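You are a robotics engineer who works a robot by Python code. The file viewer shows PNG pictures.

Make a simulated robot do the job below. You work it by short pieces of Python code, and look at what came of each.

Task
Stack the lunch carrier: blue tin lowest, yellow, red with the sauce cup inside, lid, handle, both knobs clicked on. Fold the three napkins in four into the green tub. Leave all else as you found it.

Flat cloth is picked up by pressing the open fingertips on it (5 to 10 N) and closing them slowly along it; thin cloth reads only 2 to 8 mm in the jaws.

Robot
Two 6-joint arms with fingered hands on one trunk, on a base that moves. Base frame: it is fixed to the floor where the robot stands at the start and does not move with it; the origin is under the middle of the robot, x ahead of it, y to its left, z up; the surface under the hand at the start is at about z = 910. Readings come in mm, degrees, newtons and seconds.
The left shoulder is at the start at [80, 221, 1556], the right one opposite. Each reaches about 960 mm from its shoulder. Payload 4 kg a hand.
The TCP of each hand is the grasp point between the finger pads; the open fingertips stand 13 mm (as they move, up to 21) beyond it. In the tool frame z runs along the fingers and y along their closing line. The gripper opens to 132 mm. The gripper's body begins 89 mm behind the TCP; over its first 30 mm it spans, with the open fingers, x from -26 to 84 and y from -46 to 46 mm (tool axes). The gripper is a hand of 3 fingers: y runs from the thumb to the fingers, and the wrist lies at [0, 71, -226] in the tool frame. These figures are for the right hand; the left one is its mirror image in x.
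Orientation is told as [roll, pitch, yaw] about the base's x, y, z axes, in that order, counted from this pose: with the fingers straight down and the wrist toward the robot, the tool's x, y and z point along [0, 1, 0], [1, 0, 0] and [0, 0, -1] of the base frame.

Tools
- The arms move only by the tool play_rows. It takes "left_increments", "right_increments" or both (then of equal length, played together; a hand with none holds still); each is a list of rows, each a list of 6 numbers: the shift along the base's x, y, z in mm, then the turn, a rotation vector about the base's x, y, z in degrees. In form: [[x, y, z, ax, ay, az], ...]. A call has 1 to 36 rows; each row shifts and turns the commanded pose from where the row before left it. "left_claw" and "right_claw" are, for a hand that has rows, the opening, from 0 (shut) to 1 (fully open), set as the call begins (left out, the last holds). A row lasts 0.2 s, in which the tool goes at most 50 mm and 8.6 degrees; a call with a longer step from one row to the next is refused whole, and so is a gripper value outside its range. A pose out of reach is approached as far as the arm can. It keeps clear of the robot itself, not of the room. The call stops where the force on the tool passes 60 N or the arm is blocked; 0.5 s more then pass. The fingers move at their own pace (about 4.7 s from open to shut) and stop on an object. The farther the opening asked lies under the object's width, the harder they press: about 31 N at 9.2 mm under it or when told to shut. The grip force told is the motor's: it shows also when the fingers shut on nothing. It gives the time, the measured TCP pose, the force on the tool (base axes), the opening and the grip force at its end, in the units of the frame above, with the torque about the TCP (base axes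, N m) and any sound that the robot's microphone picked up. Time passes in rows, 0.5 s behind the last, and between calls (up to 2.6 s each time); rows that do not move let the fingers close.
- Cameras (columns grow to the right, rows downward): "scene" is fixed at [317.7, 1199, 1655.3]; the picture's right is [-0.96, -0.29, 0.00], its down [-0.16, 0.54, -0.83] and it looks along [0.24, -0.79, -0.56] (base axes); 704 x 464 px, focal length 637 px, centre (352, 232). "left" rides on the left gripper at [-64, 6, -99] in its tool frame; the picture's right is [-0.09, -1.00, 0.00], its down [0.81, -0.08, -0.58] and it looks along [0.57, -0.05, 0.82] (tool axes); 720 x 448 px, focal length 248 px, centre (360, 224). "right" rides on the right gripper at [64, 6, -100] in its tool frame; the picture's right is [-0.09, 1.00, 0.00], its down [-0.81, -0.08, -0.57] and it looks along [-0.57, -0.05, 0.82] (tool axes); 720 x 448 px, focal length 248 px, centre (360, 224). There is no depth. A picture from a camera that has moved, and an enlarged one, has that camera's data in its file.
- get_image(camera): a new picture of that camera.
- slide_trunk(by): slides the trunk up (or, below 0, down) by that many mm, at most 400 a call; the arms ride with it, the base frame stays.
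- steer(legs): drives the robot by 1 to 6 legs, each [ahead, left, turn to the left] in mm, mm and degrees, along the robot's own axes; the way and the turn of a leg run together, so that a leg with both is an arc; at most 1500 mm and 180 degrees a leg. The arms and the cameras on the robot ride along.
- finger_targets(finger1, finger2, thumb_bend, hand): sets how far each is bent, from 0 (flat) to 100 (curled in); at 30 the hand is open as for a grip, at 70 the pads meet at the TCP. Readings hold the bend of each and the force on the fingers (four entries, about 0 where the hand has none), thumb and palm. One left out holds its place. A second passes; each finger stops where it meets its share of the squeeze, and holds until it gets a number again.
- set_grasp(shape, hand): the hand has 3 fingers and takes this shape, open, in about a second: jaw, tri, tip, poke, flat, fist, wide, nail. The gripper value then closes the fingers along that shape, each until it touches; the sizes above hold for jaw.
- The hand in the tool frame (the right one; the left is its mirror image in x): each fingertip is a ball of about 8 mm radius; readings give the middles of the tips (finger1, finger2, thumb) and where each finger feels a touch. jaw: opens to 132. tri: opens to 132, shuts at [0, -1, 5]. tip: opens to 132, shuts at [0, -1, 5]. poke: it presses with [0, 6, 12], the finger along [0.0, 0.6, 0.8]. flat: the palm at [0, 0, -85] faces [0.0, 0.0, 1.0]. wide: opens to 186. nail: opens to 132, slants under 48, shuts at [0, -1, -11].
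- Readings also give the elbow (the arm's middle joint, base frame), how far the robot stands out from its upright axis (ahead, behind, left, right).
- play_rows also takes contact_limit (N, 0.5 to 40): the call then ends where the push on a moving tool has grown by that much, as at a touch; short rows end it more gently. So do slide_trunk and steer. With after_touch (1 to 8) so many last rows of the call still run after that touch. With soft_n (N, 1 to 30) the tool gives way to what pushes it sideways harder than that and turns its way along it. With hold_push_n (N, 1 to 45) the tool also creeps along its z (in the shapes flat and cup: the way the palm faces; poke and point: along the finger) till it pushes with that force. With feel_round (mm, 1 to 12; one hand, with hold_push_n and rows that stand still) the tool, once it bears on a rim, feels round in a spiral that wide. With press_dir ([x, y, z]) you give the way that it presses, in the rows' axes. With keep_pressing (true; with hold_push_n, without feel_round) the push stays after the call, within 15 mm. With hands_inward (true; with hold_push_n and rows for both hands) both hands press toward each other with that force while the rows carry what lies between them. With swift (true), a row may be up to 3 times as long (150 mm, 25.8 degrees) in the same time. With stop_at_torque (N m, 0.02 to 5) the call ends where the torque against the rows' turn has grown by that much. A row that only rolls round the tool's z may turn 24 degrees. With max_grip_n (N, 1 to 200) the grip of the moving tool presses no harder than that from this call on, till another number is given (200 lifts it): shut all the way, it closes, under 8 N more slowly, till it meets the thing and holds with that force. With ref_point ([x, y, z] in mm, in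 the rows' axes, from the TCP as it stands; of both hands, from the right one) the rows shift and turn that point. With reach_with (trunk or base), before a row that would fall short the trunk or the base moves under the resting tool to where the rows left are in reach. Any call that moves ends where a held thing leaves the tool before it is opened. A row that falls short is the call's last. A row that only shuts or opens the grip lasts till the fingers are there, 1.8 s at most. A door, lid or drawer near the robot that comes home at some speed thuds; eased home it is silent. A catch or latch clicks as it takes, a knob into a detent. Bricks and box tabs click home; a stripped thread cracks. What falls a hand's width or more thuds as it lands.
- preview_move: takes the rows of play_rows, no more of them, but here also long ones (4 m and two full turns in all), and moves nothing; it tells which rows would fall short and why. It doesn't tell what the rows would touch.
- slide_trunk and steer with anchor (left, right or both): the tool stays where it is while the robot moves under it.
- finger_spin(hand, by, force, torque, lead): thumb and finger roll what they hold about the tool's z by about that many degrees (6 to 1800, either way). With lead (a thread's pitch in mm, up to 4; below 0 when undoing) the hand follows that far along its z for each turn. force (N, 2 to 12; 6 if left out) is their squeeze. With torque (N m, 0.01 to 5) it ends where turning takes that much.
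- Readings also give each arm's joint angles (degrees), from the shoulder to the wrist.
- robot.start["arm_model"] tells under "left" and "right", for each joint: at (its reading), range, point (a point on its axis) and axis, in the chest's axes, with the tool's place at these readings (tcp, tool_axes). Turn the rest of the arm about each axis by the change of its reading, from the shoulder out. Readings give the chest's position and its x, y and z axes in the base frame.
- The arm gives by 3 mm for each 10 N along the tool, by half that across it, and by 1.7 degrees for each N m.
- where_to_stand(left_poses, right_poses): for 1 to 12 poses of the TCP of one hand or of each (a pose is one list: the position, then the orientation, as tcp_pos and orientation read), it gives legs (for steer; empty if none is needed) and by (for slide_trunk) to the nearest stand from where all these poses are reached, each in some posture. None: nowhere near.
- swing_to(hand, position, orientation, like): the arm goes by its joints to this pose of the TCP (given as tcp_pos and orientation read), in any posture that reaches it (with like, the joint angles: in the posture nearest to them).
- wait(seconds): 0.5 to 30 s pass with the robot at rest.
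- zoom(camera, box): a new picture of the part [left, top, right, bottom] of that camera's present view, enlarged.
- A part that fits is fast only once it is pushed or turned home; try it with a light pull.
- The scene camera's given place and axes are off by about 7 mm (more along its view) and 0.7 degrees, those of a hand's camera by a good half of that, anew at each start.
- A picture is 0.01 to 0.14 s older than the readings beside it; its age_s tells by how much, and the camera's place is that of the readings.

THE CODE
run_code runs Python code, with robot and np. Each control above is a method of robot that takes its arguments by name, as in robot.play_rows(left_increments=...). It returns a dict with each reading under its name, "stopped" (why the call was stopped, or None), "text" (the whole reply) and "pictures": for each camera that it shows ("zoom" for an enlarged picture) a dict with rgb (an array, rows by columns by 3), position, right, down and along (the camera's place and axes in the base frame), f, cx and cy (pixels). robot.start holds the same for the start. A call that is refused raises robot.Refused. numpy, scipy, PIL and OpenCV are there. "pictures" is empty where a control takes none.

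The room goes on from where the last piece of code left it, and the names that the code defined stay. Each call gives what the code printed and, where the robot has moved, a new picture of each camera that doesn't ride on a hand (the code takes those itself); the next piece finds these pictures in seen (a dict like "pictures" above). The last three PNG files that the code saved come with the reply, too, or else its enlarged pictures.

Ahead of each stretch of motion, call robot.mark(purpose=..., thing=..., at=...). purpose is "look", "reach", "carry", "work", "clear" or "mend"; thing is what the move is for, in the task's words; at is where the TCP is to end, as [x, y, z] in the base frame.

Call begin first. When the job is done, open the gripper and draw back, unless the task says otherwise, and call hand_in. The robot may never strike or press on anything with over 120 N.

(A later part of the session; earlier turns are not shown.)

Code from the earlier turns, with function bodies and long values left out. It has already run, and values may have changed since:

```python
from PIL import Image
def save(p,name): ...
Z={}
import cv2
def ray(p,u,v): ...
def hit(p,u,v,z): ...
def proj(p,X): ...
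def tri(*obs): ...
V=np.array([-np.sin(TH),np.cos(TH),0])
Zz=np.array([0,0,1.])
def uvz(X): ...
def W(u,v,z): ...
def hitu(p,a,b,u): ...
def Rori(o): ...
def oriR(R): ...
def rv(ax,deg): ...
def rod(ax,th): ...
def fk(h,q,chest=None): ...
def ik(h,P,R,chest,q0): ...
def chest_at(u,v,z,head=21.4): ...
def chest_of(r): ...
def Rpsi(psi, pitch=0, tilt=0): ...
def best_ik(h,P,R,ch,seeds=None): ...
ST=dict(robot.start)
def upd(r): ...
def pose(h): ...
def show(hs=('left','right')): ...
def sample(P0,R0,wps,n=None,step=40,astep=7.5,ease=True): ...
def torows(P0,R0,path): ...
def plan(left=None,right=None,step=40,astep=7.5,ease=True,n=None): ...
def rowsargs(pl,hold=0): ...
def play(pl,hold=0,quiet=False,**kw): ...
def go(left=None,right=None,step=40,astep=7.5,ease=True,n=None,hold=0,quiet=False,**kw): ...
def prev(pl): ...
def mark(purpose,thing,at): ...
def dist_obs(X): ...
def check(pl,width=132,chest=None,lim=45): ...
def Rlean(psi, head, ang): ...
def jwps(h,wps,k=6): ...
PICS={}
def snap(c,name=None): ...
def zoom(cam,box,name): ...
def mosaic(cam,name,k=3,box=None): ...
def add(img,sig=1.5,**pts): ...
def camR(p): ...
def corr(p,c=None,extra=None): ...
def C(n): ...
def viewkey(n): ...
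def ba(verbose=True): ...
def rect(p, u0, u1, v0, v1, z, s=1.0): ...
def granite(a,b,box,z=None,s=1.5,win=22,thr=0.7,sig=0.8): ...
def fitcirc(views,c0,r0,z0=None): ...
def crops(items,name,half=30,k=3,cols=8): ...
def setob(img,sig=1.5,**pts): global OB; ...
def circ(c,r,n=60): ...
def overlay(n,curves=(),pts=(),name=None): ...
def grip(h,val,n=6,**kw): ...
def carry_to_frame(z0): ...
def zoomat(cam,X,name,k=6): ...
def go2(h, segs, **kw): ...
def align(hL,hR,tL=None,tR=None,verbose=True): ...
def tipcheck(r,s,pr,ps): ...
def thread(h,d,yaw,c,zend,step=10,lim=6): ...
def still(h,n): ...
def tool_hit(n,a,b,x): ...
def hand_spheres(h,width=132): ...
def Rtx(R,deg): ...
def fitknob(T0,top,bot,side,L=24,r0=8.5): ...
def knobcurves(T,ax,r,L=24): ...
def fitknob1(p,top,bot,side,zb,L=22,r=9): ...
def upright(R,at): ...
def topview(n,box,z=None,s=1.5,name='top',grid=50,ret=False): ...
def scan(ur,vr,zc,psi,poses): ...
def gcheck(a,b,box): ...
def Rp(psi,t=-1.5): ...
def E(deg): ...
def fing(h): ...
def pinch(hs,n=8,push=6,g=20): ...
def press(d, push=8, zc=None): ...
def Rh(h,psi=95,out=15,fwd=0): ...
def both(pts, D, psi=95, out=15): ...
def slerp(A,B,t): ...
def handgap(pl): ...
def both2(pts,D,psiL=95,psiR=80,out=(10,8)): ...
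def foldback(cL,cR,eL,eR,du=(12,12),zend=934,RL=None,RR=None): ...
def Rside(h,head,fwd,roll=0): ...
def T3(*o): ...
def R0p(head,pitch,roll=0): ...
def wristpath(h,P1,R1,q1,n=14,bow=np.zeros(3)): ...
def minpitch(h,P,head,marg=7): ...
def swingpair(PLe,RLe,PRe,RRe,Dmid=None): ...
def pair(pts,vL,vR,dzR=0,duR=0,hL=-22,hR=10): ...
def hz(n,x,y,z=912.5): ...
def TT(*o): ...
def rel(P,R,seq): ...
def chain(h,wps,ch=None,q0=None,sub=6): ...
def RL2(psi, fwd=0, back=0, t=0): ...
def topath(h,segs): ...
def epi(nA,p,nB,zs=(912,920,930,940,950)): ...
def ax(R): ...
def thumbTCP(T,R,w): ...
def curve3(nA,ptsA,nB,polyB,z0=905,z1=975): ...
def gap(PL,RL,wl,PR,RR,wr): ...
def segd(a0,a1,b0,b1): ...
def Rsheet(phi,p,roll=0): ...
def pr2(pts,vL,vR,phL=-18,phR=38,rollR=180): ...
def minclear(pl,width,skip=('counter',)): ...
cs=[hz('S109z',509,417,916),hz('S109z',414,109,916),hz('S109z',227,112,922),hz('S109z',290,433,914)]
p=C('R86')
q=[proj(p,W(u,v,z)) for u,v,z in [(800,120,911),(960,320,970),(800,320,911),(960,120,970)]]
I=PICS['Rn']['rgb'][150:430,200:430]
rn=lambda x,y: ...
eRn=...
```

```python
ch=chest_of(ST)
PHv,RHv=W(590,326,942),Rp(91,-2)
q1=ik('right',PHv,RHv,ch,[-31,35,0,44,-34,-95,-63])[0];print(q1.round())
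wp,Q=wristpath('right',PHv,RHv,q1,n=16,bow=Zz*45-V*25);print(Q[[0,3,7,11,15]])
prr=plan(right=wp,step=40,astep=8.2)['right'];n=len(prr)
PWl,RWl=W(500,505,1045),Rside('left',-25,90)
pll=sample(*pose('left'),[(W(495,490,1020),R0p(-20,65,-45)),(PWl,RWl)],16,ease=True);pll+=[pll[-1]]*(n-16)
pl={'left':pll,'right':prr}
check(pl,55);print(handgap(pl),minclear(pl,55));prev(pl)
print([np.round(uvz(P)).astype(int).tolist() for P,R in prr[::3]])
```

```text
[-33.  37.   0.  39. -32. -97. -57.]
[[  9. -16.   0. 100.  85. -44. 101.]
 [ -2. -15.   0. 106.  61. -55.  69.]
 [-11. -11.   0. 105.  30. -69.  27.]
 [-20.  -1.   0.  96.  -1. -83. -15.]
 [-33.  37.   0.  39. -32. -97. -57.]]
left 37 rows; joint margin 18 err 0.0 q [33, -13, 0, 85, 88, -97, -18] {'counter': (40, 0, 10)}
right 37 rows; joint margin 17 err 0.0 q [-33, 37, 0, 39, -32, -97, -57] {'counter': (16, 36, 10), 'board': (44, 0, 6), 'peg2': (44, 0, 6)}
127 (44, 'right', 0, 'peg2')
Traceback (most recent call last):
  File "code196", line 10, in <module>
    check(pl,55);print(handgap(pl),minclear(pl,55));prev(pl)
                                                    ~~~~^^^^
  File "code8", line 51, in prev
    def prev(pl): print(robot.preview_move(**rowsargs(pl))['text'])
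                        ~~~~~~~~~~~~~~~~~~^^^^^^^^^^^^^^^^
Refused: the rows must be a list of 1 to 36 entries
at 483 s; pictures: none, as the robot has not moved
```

```python
prr=sample(*pose('right'),wp,36,40,8.2,True);n=36
pll=sample(*pose('left'),[(W(495,490,1020),R0p(-20,65,-45)),(PWl,RWl)],16,ease=True);pll+=[pll[-1]]*(n-16)
pl={'left':pll,'right':prr}
ra=rowsargs(pl,0);mx=max(np.linalg.norm(np.array(v)[:,3:],axis=1).max() for v in ra.values());print(mx)
assert mx<8.6
prev(pl)
mark('reach','teal napkin',PHv)
r=play(pl,right_claw=0.42,left_claw=0.21)
press({'right':(W(590,326,0),RHv)},push=8)
pinch(['right'],n=13,push=8,g=10)
snap('right','R110');snap('left','L110');zoomat('scene',W(590,315,925),'S110z',2.5)
```

```text
8.334790039347123
every row is in reach
left fingertips at the last pose, as now bent (base frame): [[287.0, 672.0, 1057.0], [287.0, 672.0, 1033.0], [284.0, 632.0, 1045.0]]
right fingertips at the last pose, as now bent (base frame): [[412.0, 532.0, 937.0], [434.0, 541.0, 937.0], [438.0, 500.0, 937.0]]
left uvz [ 500.1  505.7 1045.3] tilt,pitch,psi [-89.6   0.   65. ] F [-8.1  1.2 -1. ] T [-12.  -7.  53.] w 29.2 gf 0.0 q [33, -14, 0, 86, 87, -97, -18]
right uvz [589.7 326.6 941.4] tilt,pitch,psi [-0.1 -2.2 91. ] F [ 0.1 -0.4  0.3] T [5. 1. 0.] w 55.5 gf 0.0 q [-33, 35, 0, 43, -32, -98, -58]
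right uvz [591.2 326.7 925.7] tilt,pitch,psi [-0.2 -1.5 91.1] F [0.4 0.4 6.8] T [-30.  -0.   1.] w 55.8 gf 0.1 q [-33, 38, 0, 35, -32, -94, -55]
right uvz [591.1 326.6 925.4] tilt,pitch,psi [-0.2 -1.9 91. ] F [-0.   0.5  8.3] T [-19.   2.   0.] w 0.0 gf 10.6 q [-33, 38, 0, 35, -32, -94, -55]
right ff [0.1, 0.0, 0.0, 0.0, 0.1, 0.0] tips [[11.9, 2.2, 5.3], [-11.7, 4.5, 5.6], [0.4, -13.7, 4.0]] touch [[15.7, 31.3, 14.5], None, None]
at 501 s; pictures: scene, R110.png, L110.png, S110z.png
```

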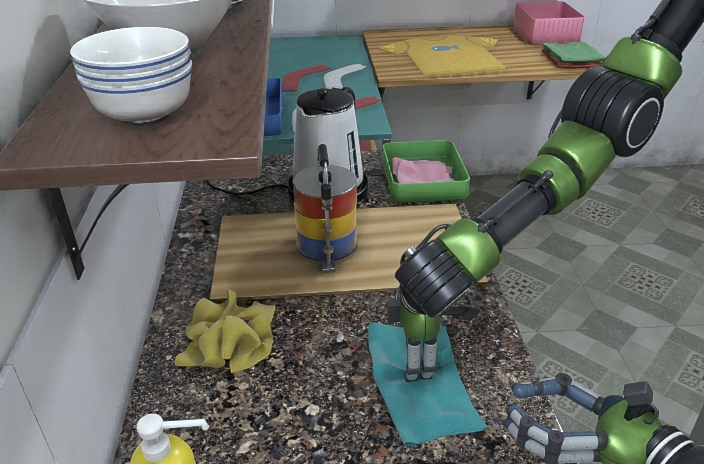

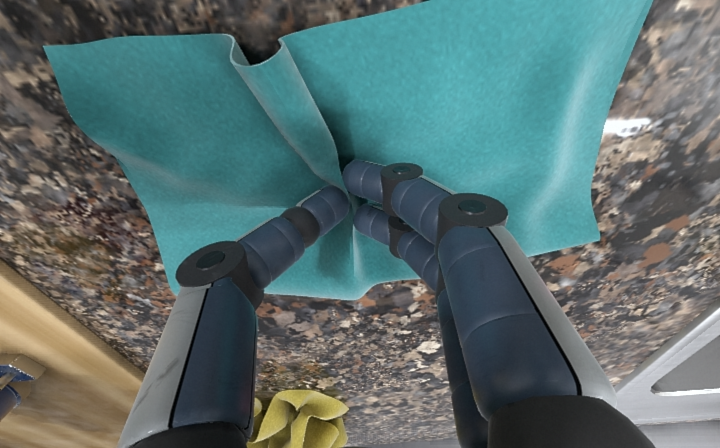

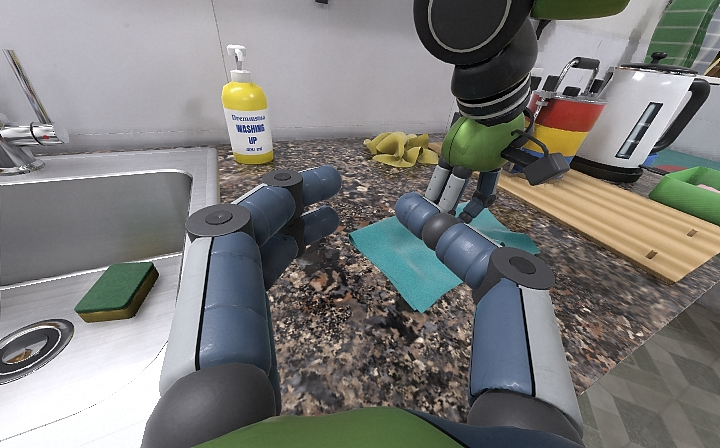

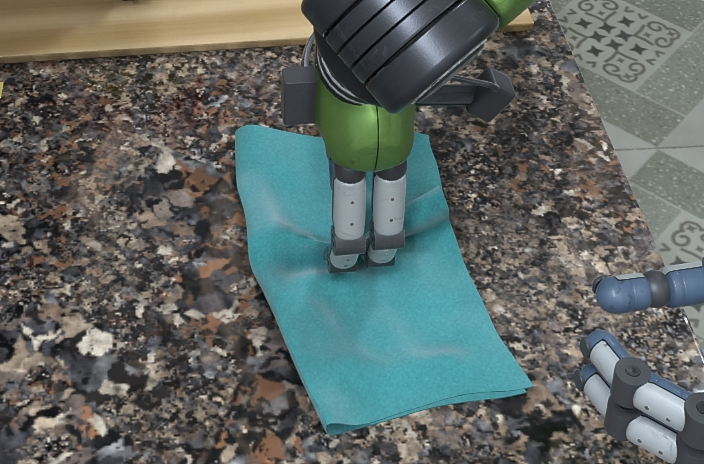

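```python
mark('carry','teal napkin',W(592,310,1056))
pl=plan(right=[(W(591,327,975),RL2(91,0,4,-2)),(W(592,326,1020),RL2(91,2,9)),(W(592,308,1058),RL2(91,3,13))],step=13)
check(pl,0)
r=play({'right':pl['right'][:4]},hold=1);fing('right')
snap('right','R111');snap('left','L111');zoomat('scene',W(590,315,935),'S111z',3)
```

```text
right 12 rows; joint margin 3 err 0.0 q [-28, 26, 0, 79, -28, -112, -72] {'counter': (7, 0, 10)}
right uvz [590.3 326.3 966.7] tilt,pitch,psi [ 0.1 -5.3 91. ] F [-0.5  0.2 -0.6] T [-4. -7. -1.] w 0.0 gf 9.7 q [-32, 32, 0, 53, -30, -103, -62]
right ff [0.0, 0.1, 0.1, 0.0, 0.0, 0.1] tips [[12.3, 1.0, 4.8], [-11.7, 2.4, 5.7], [0.2, -11.3, 3.7]] touch [[15.7, 31.3, 14.5], None, None]
at 502 s; pictures: scene, R111.png, L111.png, S111z.png
```

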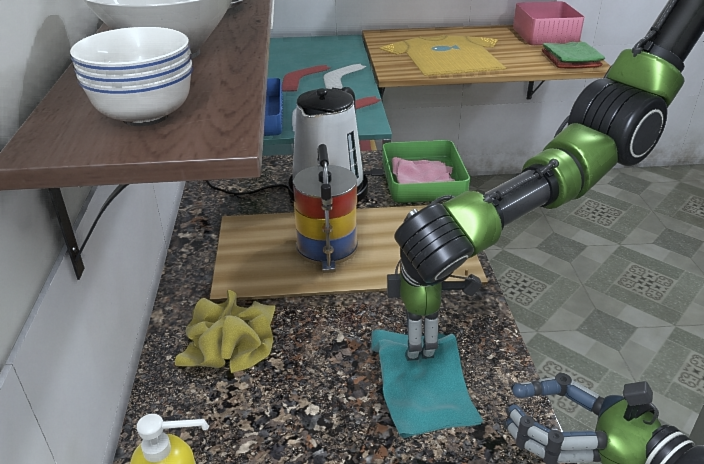

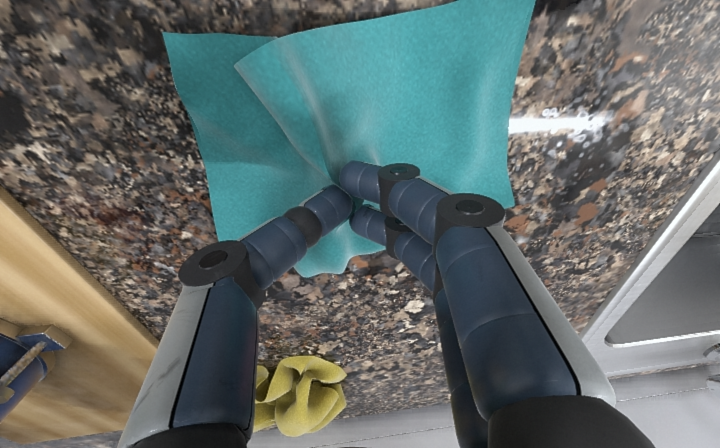

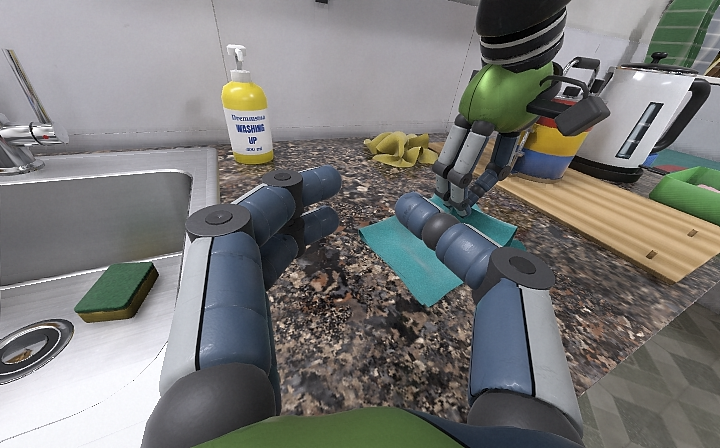

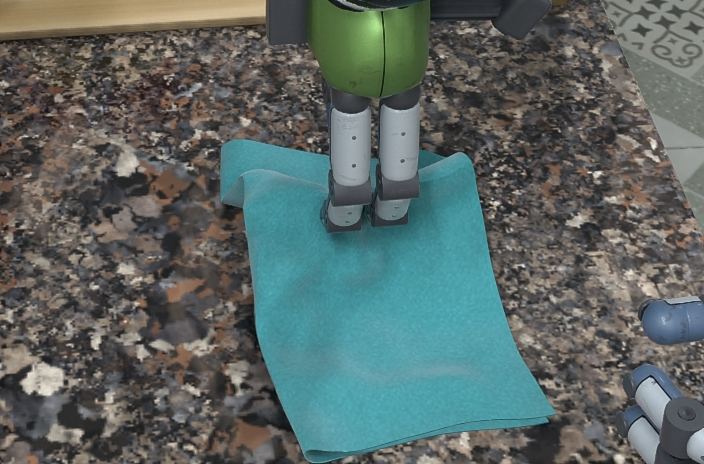

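```python
r=play({'right':pl['right'][4:]},hold=2);fing('right')
snap('right','R112');snap('left','L112');zoomat('scene',W(590,305,1000),'S112z',3)
```

```text
right uvz [ 592.5  308.3 1058.1] tilt,pitch,psi [ -3.1 -13.   91.7] F [-0.6  0.3 -0.6] T [-6. -9. -1.] w 0.0 gf 10.3 q [-28, 26, 0, 80, -28, -113, -72]
right ff [0.0, 0.1, 0.1, 0.0, 0.0, 0.0] tips [[12.3, 1.0, 4.8], [-11.7, 2.4, 5.7], [0.2, -11.3, 3.7]] touch [[15.7, 31.3, 14.5], None, None]
at 505 s; pictures: scene, R112.png, L112.png, S112z.png
```

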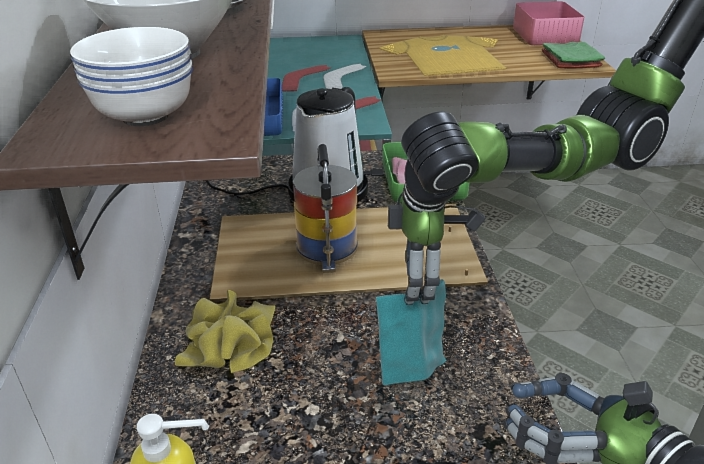

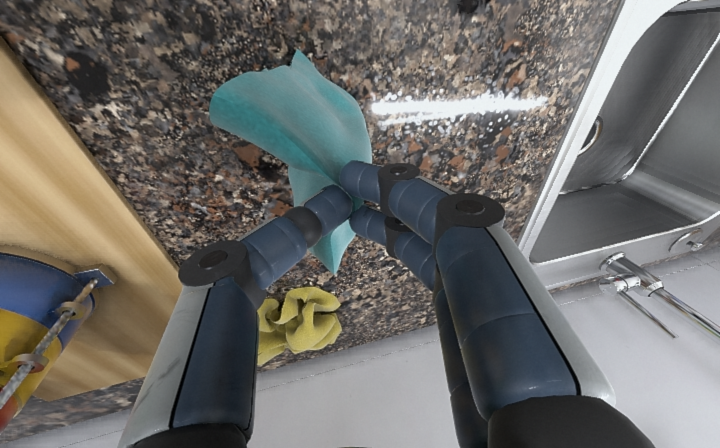

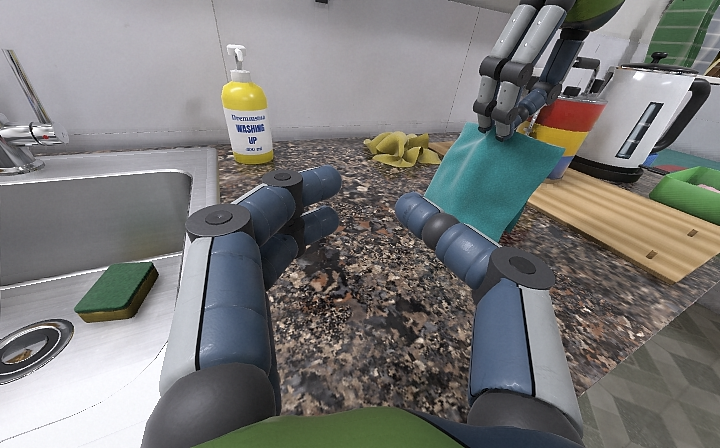

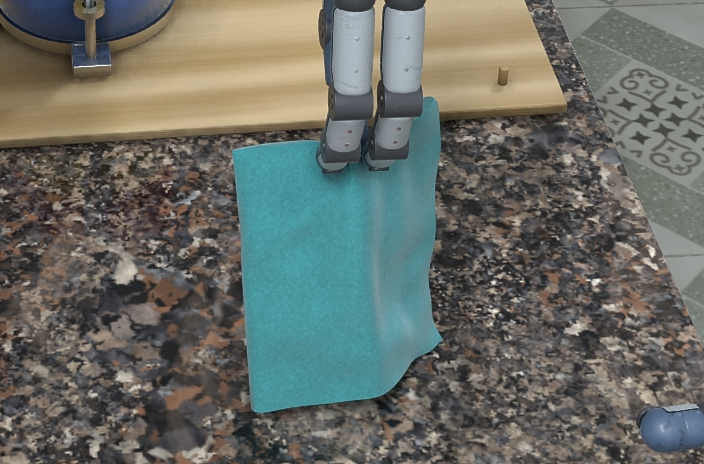

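```python
mosaic('right','R112m',5,(195,35,395,285));save(PICS['R112m'],'R112m.png')
mosaic('left','L112m',5,(415,110,575,260));save(PICS['L112m'],'L112m.png')
TT(('S112z',442,342),('R112',296,48));TT(('S112z',233,150),('R112',335,276),('L112',466,124));TT(('S112z',432,97),('L112',563,148))
```

```text
[537.  297.8 911.1] [0.1 0.1]
[ 649.   291.9 1044. ] [2.2 2.  3. ]
[ 545.1  260.2 1044.6] [1.5 1.5]
at 505 s; pictures: R112m.png, L112m.png
```

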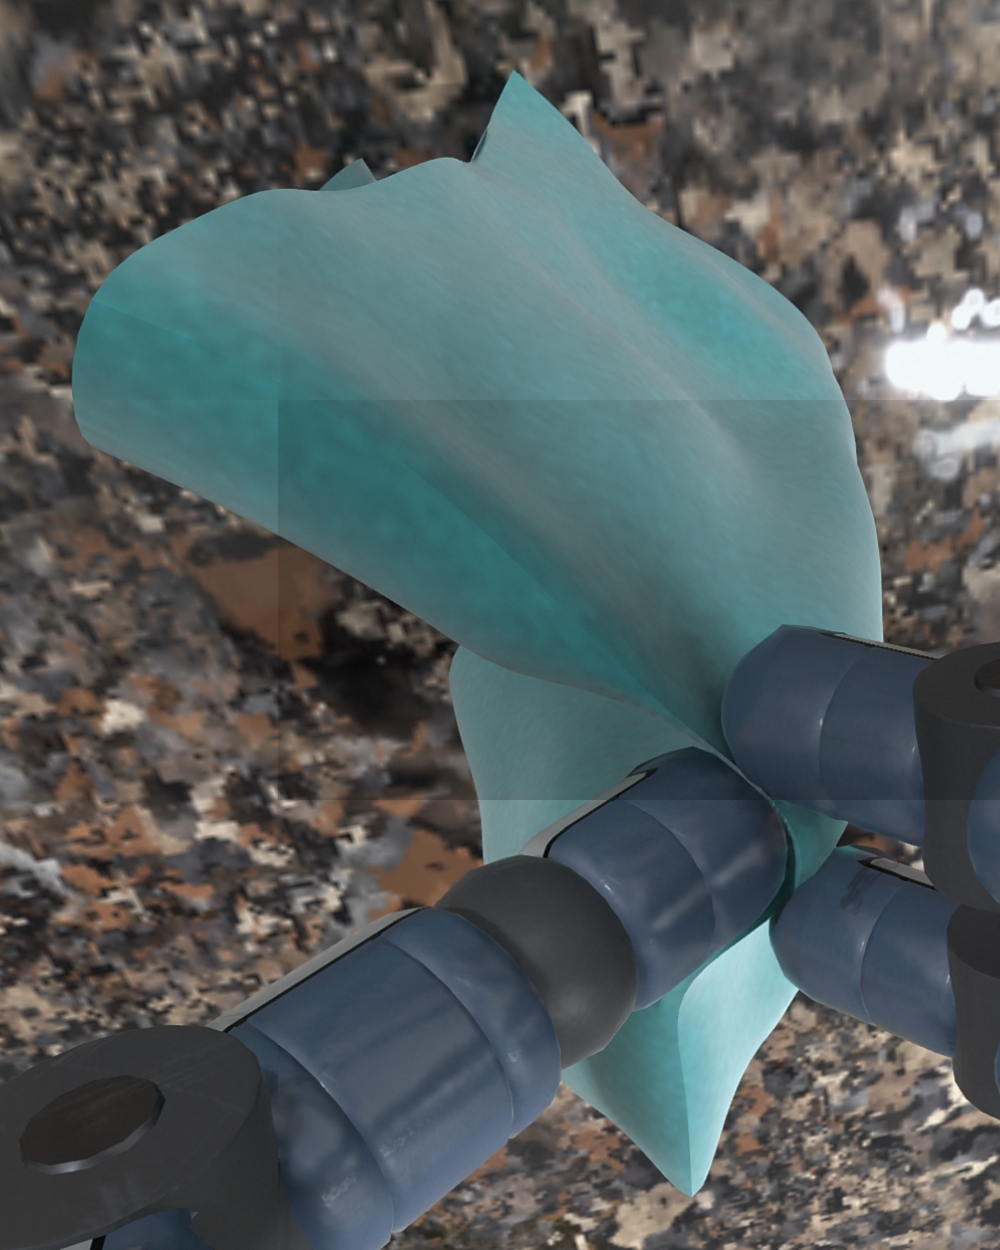

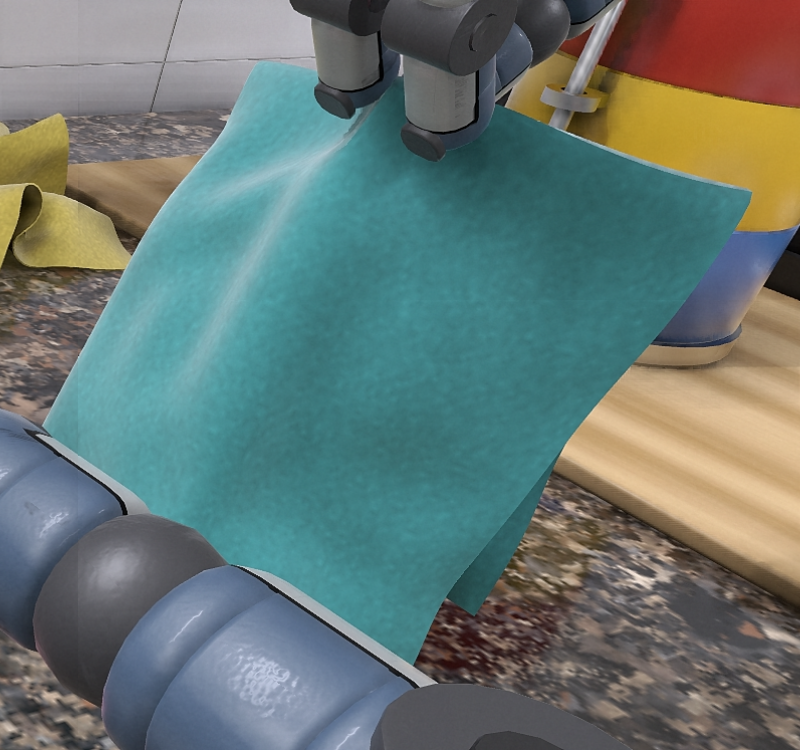

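```python
P=pose('right')[0]
X=TT(('R112m',362,159),('L112m',474,613));print(np.linalg.norm(X-P),np.linalg.norm(X-W(545,260,1044.6)))
X=W(537,297.8,911.1);print(np.linalg.norm(X-P),np.linalg.norm(X-W(545,260,1044.6)))
for z in (912,920,930):print(hz('S112z',253,412,z),hz('S112z',380,397,z))
```

```text
[544.6 275.3 939.2] [0. 0.]
132.38231436663798 106.49416559023481
157.48453367649321 138.97873938124482
[641.7 337.3 912. ] [576.3 333.2 912. ]
[642.7 344.4 920. ] [578.  340.4 920. ]
[644.  353.3 930. ] [580.2 349.4 930. ]
at 505 s; pictures: none, as the robot has not moved
```

```python
pl=go2('right',[([(W(586,255,1068),RL2(91,6,14))],22),([(W(560,140,1080),RL2(90,9,13)),(W(515,20,1083),RL2(90,7,11)),(W(482,-70,1080),RL2(90,3,10))],36),
  ([(W(476,-125,1054),RL2(90,0,10)),(W(475,-172,1026),RL2(90,0,10))],24),([(W(475,-205,1003),RL2(90,0,10)),(W(475,-235,980),RL2(90,0,10))],17)])
check(pl,0,lim=60);prev(pl)
p2=sample(*pl['right'][-1],[(W(475,-256,959),RL2(90,0,9)),(W(475,-278,949),RL2(90,0,8)),(W(475,-318,947),RL2(90,0,8))],None,12,7.5,True)
print(minclear({'right':p2},0))
```

```text
right 23 rows; joint margin 3 err 0.0 q [37, 14, 0, 83, -24, -79, -126] {'counter': (54, 22, 10), 'tubN': (35, 20, 5)}
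every row is in reach
right fingertips at the last pose, as now bent (base frame): [[516.0, -48.0, 975.0], [537.0, -38.0, 975.0], [531.0, -55.0, 975.0]]
(11, 'right', 8, 'tubF')
at 505 s; pictures: scene
```

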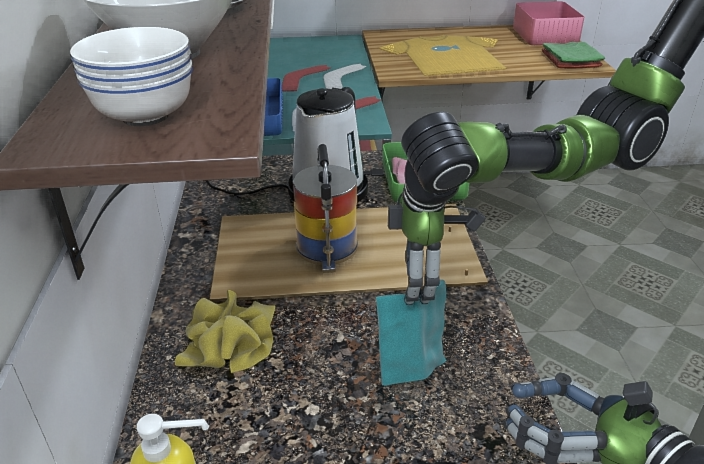

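```python
mark('carry','teal napkin',W(475,-318,947))
r=play(pl,hold=1)
snap('right','R113');zoomat('scene',W(474,-210,960),'S113z',4)
```

```text
right uvz [ 474.9 -235.9  979.5] tilt,pitch,psi [ -0.3 -10.3  90.4] F [-0.   0.8 -0.1] T [-14.   2.   1.] w 0.0 gf 10.2 q [37, 14, 0, 84, -23, -79, -127]
at 511 s; pictures: scene, R113.png, S113z.png
```

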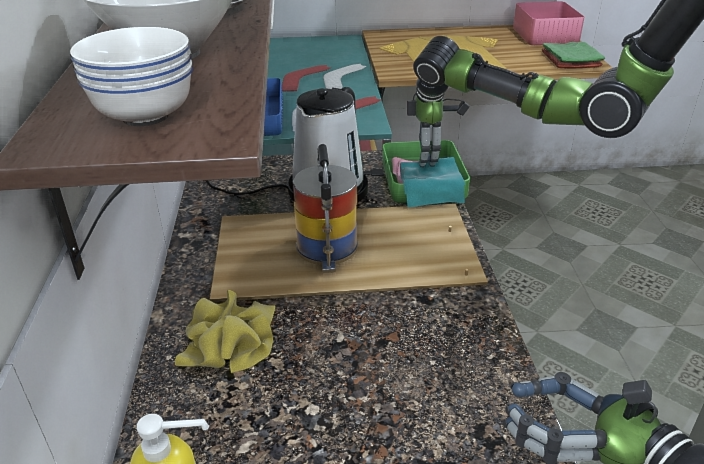

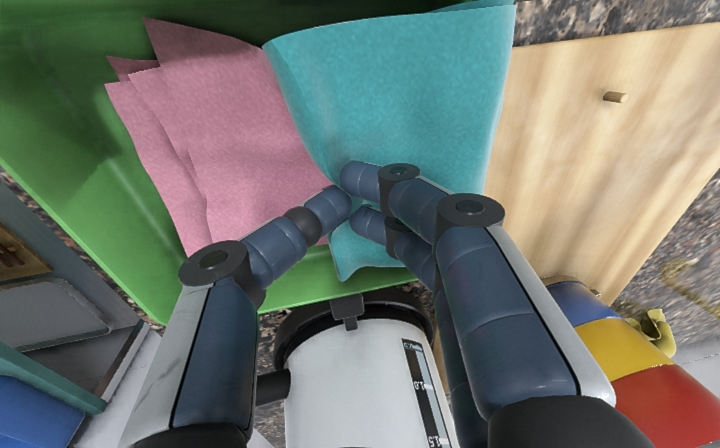

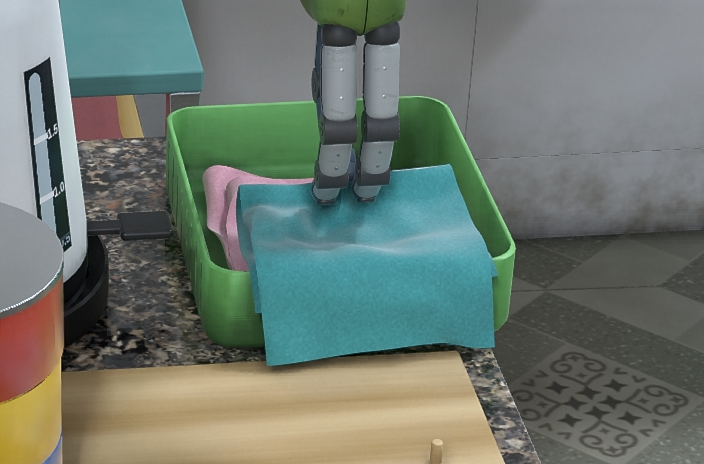

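```python
zoom('right',[400,0,580,112],'R113z');PICS['R113z']=Z['R113z']
zoomat('scene',W(474,-175,950),'S113y',6)
zoomat('left',W(474,-175,950),'L113y',6)
TT(('S113z',450,166),('R113',262,45));TT(('S113z',238,185),('R113',340,283))
```

```text
[ 411.5 -259.6  971.2] [1.1 1.1]
[ 532.  -250.2  970.9] [0.3 0.3]
at 511 s; pictures: R113z.png, S113y.png, L113y.png
```

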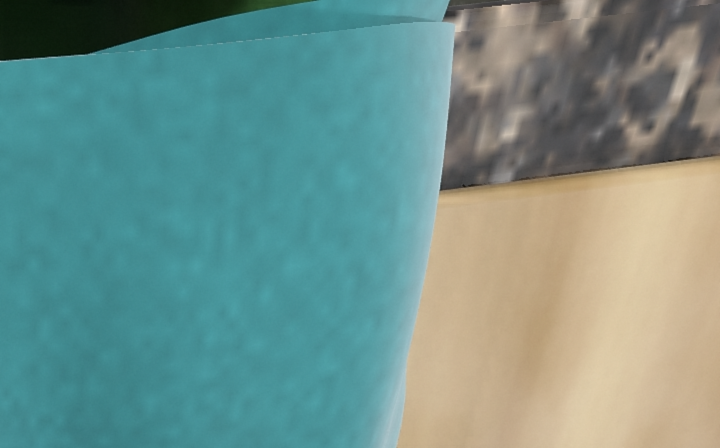

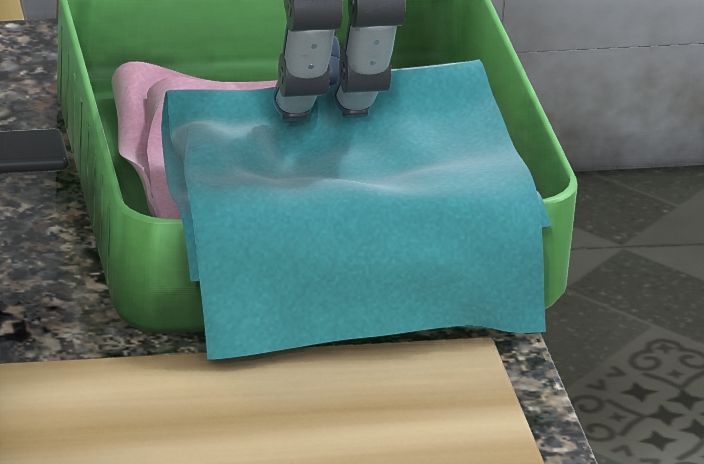

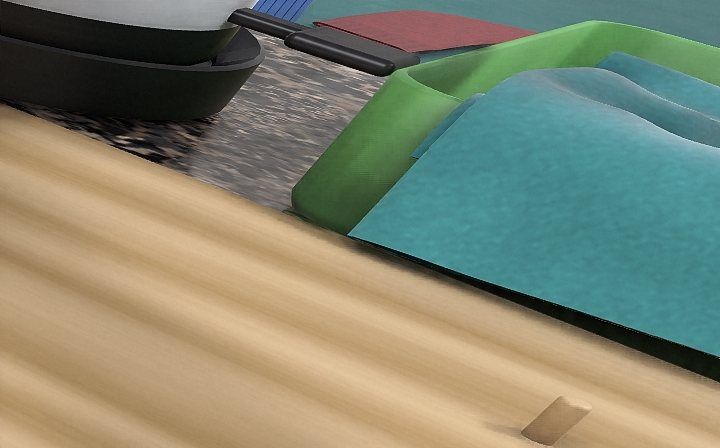

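```python
mark('mend','teal napkin',W(476,-273,949))
pl=plan(right=[(W(476,-256,960),RL2(90,0,10)),(W(476,-273,949),RL2(90,0,12))],step=10);check(pl,0)
r=play(pl,hold=2)
snap('right','R114');zoomat('scene',W(474,-200,950),'S114y',6);zoomat('left',W(474,-175,950),'L114y',6)
```

```text
right 6 rows; joint margin 37 err 0.0 q [41, 19, 0, 71, -22, -72, -128] {'counter': (22, 5, 10), 'tubF': (36, 5, 12)}
right uvz [ 475.2 -272.   948.6] tilt,pitch,psi [  0.  -11.8  89.9] F [-0.5  0.2 -0.2] T [-2. -7.  2.] w 0.0 gf 9.8 q [41, 19, 0, 72, -22, -72, -128]
at 513 s; pictures: scene, R114.png, S114y.png, L114y.png
```

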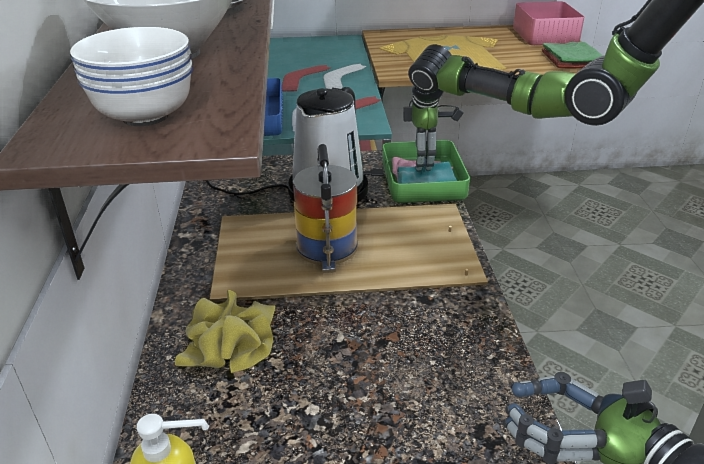

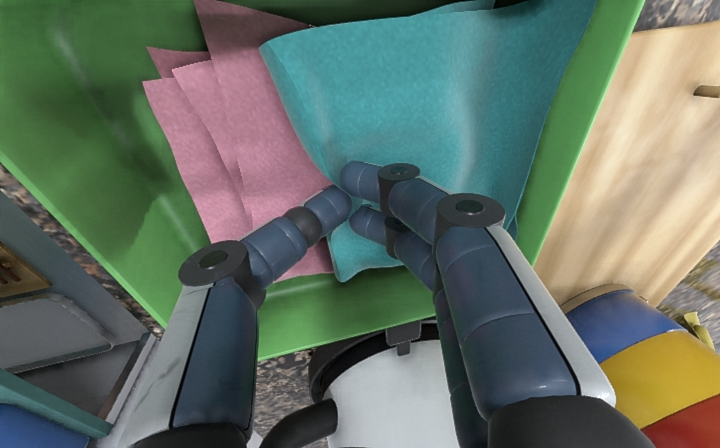

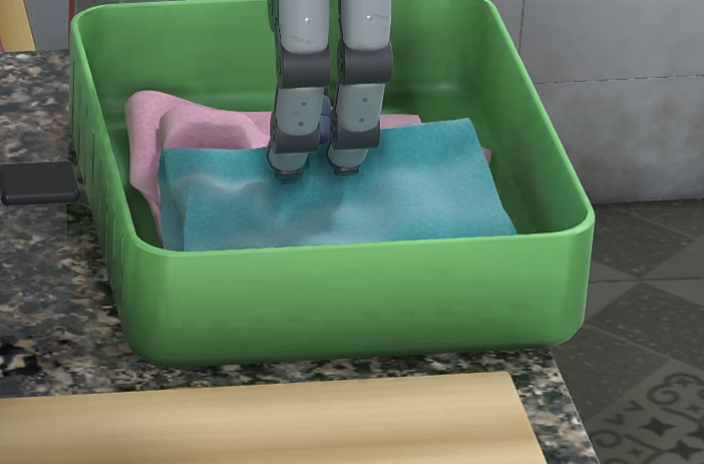

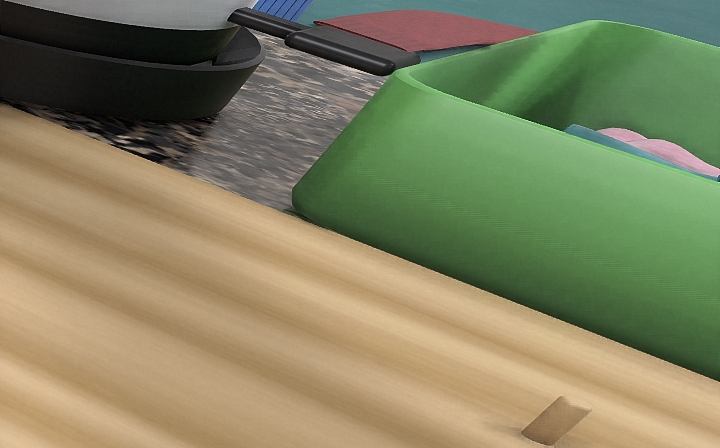

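```python
mosaic('right','R114m',3,(240,0,660,300));save(PICS['R114m'],'R114m.png')
def hv(n,x,y,v):
    o,d=ray(C(n),x,y);t=(v-uvz(o)[1])/(d@V);return np.round(uvz(o+d*t),1)
print('top end on wall',[hv('R114',*p,-177) for p in [(592,3),(565,65),(540,135),(522,200),(515,235)]])
print('lower open corner',[hz('R114',492,3,z) for z in (915,925)])
print('lower fold corner',[hz('R114',518,222,z) for z in (915,925)])
print('crest');TT(('R114',259,46),('S114y',470,118));TT(('R114',340,282),('S114y',162,150))
```

```text
top end on wall [array([ 412. , -177. ,  945.6]), array([ 431.1, -177. ,  942.7]), array([ 460.1, -177. ,  941.2]), array([ 495.9, -177. ,  942.7]), array([ 519. , -177. ,  945.5])]
lower open corner [array([ 406.6, -196.6,  915. ]), array([ 407.4, -203.3,  925. ])]
lower fold corner [array([ 537.3, -145.1,  915. ]), array([ 528.1, -155.9,  925. ])]
crest
[ 411.8 -296.   941.5] [1.3 1.3]
[ 531.6 -286.7  939.2] [0.1 0.1]
at 513 s; pictures: R114m.png
```

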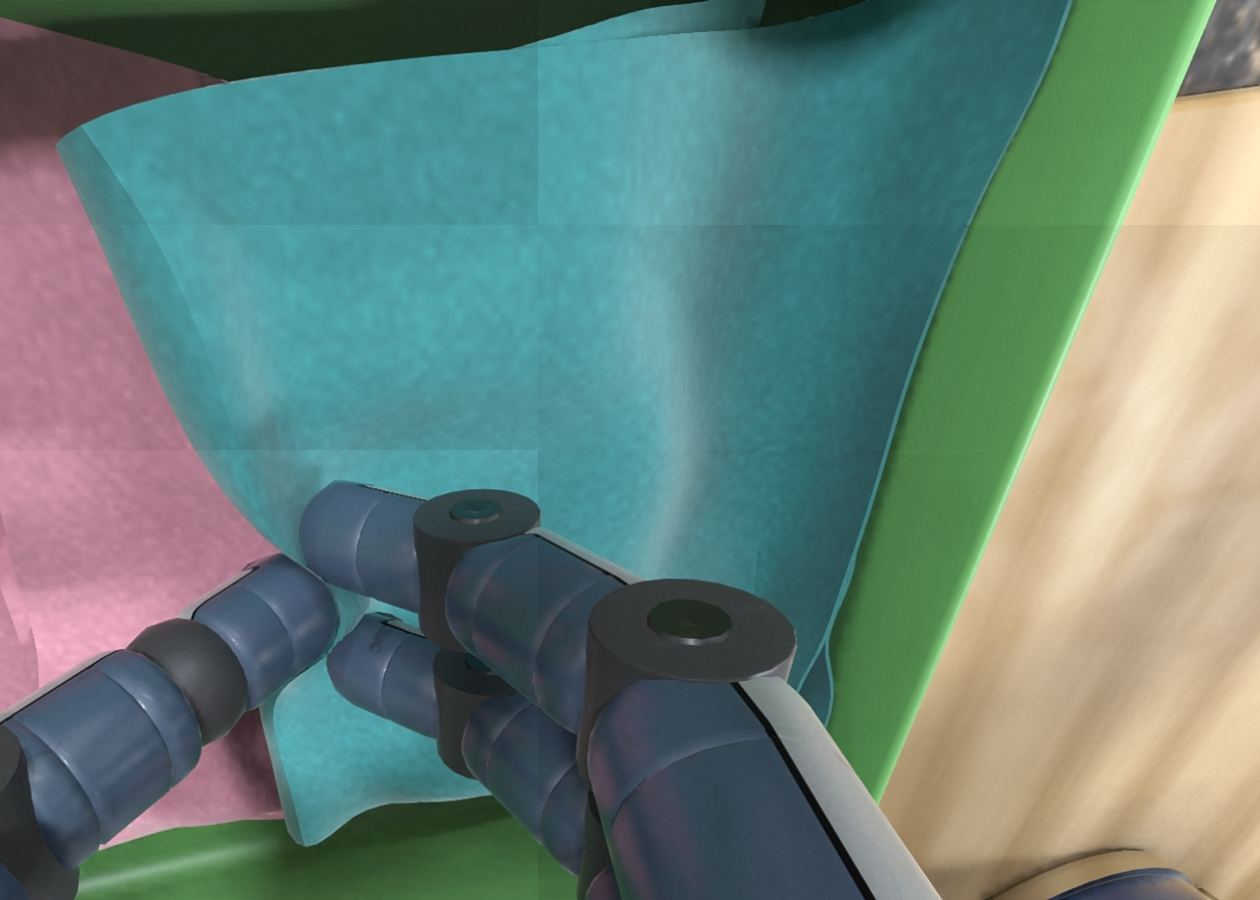

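```python
mark('work','teal napkin',W(476,-322,947))
pl=plan(right=[(W(476,-283,947),RL2(90,0,4))],step=5)
r=play(pl)
seq=[(-285,946.5,2),(-288,946.5,-1),(-291,946.5,-4),(-293,946.5,-6),(-298,946.5,-7),(-303,946.5,-8)]
pl={'right':[(W(476,v,z),RL2(90,0,b)) for v,z,b in seq]};print(minclear(pl,17))
r=play(pl,right_claw=0.125,hold=1)
snap('right','R115');zoomat('scene',W(474,-250,940),'S115y',6)
```

```text
right uvz [ 476.6 -283.2  947.8] tilt,pitch,psi [ 0.2 -4.4 89.8] F [-0.1  0.3  0.3] T [-3. -2.  0.] w 0.0 gf 9.7 q [39, 17, 0, 74, -29, -69, -124]
(26, 'right', 5, 'tubF')
right uvz [ 475.7 -303.2  946.4] tilt,pitch,psi [-0.3  8.1 90.3] F [ 0.4 -0.7  0.1] T [9. 5. 1.] w 16.2 gf 0.1 q [36, 14, 0, 75, -42, -62, -116]
at 516 s; pictures: scene, R115.png, S115y.png
```

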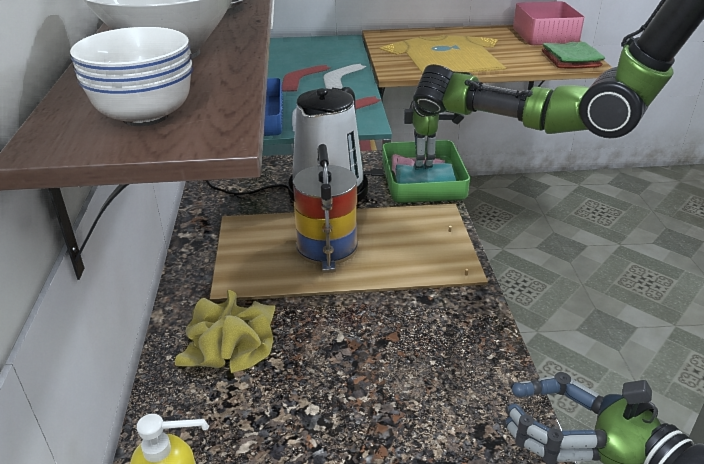

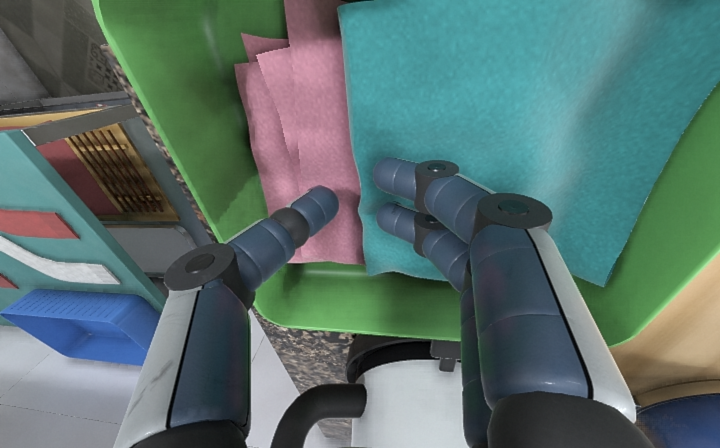

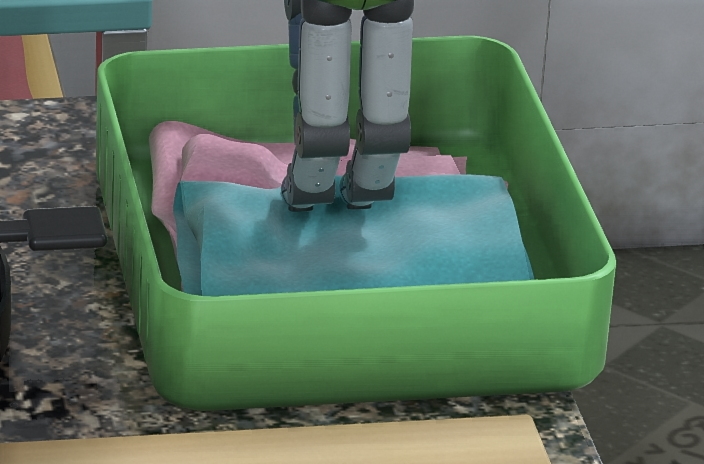

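```python
TT(('R115',338,6),('S115y',503,178));TT(('R115',368,275),('S115y',178,183))
print('top end on wall',[hv('R115',*p,-177) for p in [(718,85),(665,165),(630,235),(605,285)]])
print([hz('R115',*p,920) for p in [(718,85),(665,165),(630,235),(605,285)]])
mosaic('right','R115m',3,(300,100,500,300));save(PICS['R115m'],'R115m.png');fing('right')
P,R=pose('right');print([np.round(uvz(P+R@np.array(t)),1) for t in ([12,16.5,5],[-12,16.5,5],[0,-17,4])])
```

```text
[ 404.2 -305.1  929.9] [0.7 0.7]
[ 533.1 -303.5  935.8] [0.2 0.2]
top end on wall [array([ 438.8, -177. ,  929.7]), array([ 467.6, -177. ,  929.5]), array([ 500.5, -177. ,  934.2]), array([ 530.7, -177. ,  938.4])]
[array([ 440.7, -167.8,  920. ]), array([ 472., -168.,  920.]), array([ 511.5, -163.1,  920. ]), array([ 551.1, -158.1,  920. ])]
right ff [0.1, 0.0, 0.0, 0.0, 0.0, 0.0] tips [[11.8, 16.0, 6.6], [-11.5, 15.8, 4.8], [-0.5, -18.2, 3.6]] touch [[15.7, 31.3, 14.5], None, None]
[array([ 463.6, -287.6,  939.1]), array([ 487.6, -287.5,  939.2]), array([ 475.8, -320.6,  944.8])]
at 516 s; pictures: R115m.png
```

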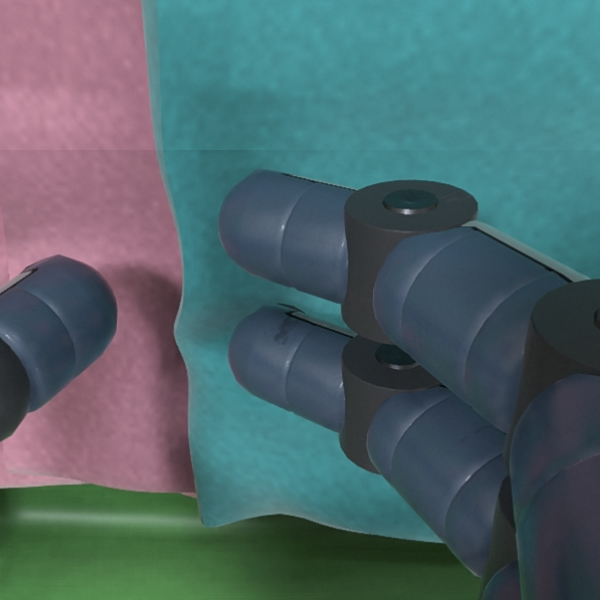

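```python
seq=[(-305,944.5,-8),(-310,943.5,-8),(-316,943.5,-8),(-322,943.5,-8),(-327,944,-8)]
pl={'right':[(W(476,v,z),RL2(90,0,b)) for v,z,b in seq]};print(minclear(pl,17))
r=play(pl,hold=1)
snap('right','R116');zoomat('scene',W(474,-250,940),'S116y',6)
```

```text
(3, 'right', 4, 'tubF')
right uvz [ 475.8 -326.7  943.1] tilt,pitch,psi [ 0.3  8.  89.8] F [ 0.9 -0.4  0.1] T [ 5. 15. -4.] w 16.2 gf 0.0 q [38, 17, 0, 70, -42, -60, -116]
at 517 s; pictures: scene, R116.png, S116y.png
```

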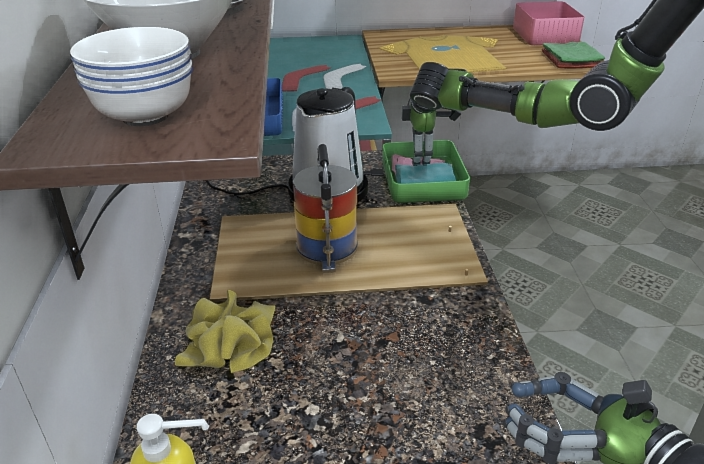

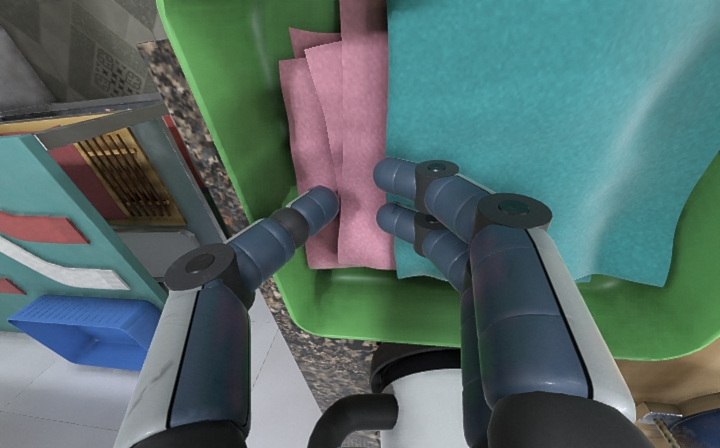

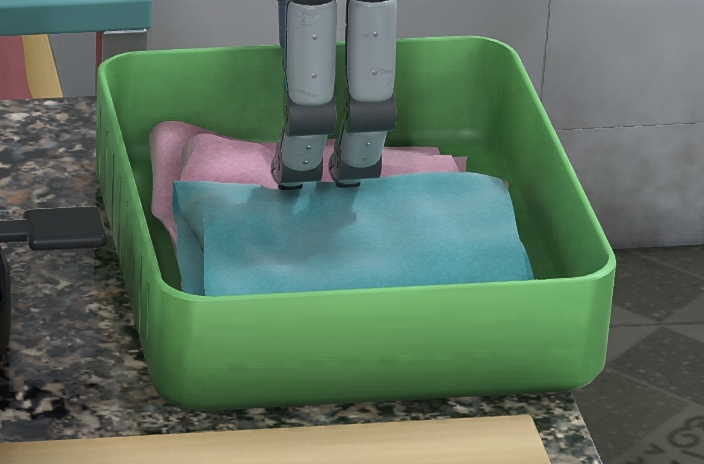

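```python
mark('clear','teal napkin',W(480,-255,1030))
pl=plan(right=[(W(476,-322,968),RL2(90,0,-5)),(W(478,-290,1010),RL2(90,0,2)),(W(480,-250,1030),RL2(90,0,6))],step=20);print(minclear(pl,17))
r=play(pl,hold=1)
mosaic('right','R117m',3,(130,0,560,300))
topview('R117m',(380,570,-380,-160),z=925,s=3.5,name='top');save(PICS['R117m'],'R117m.png')
```

```text
(9, 'right', 0, 'tubF')
right uvz [ 480.  -250.3 1030.2] tilt,pitch,psi [ 0.  -5.8 90. ] F [-0.4 -0.6  0. ] T [ 9. -8.  0.] w 16.5 gf 0.0 q [36, 15, 0, 90, -27, -84, -129]
at 519 s; pictures: scene, top.png, R117m.png
```

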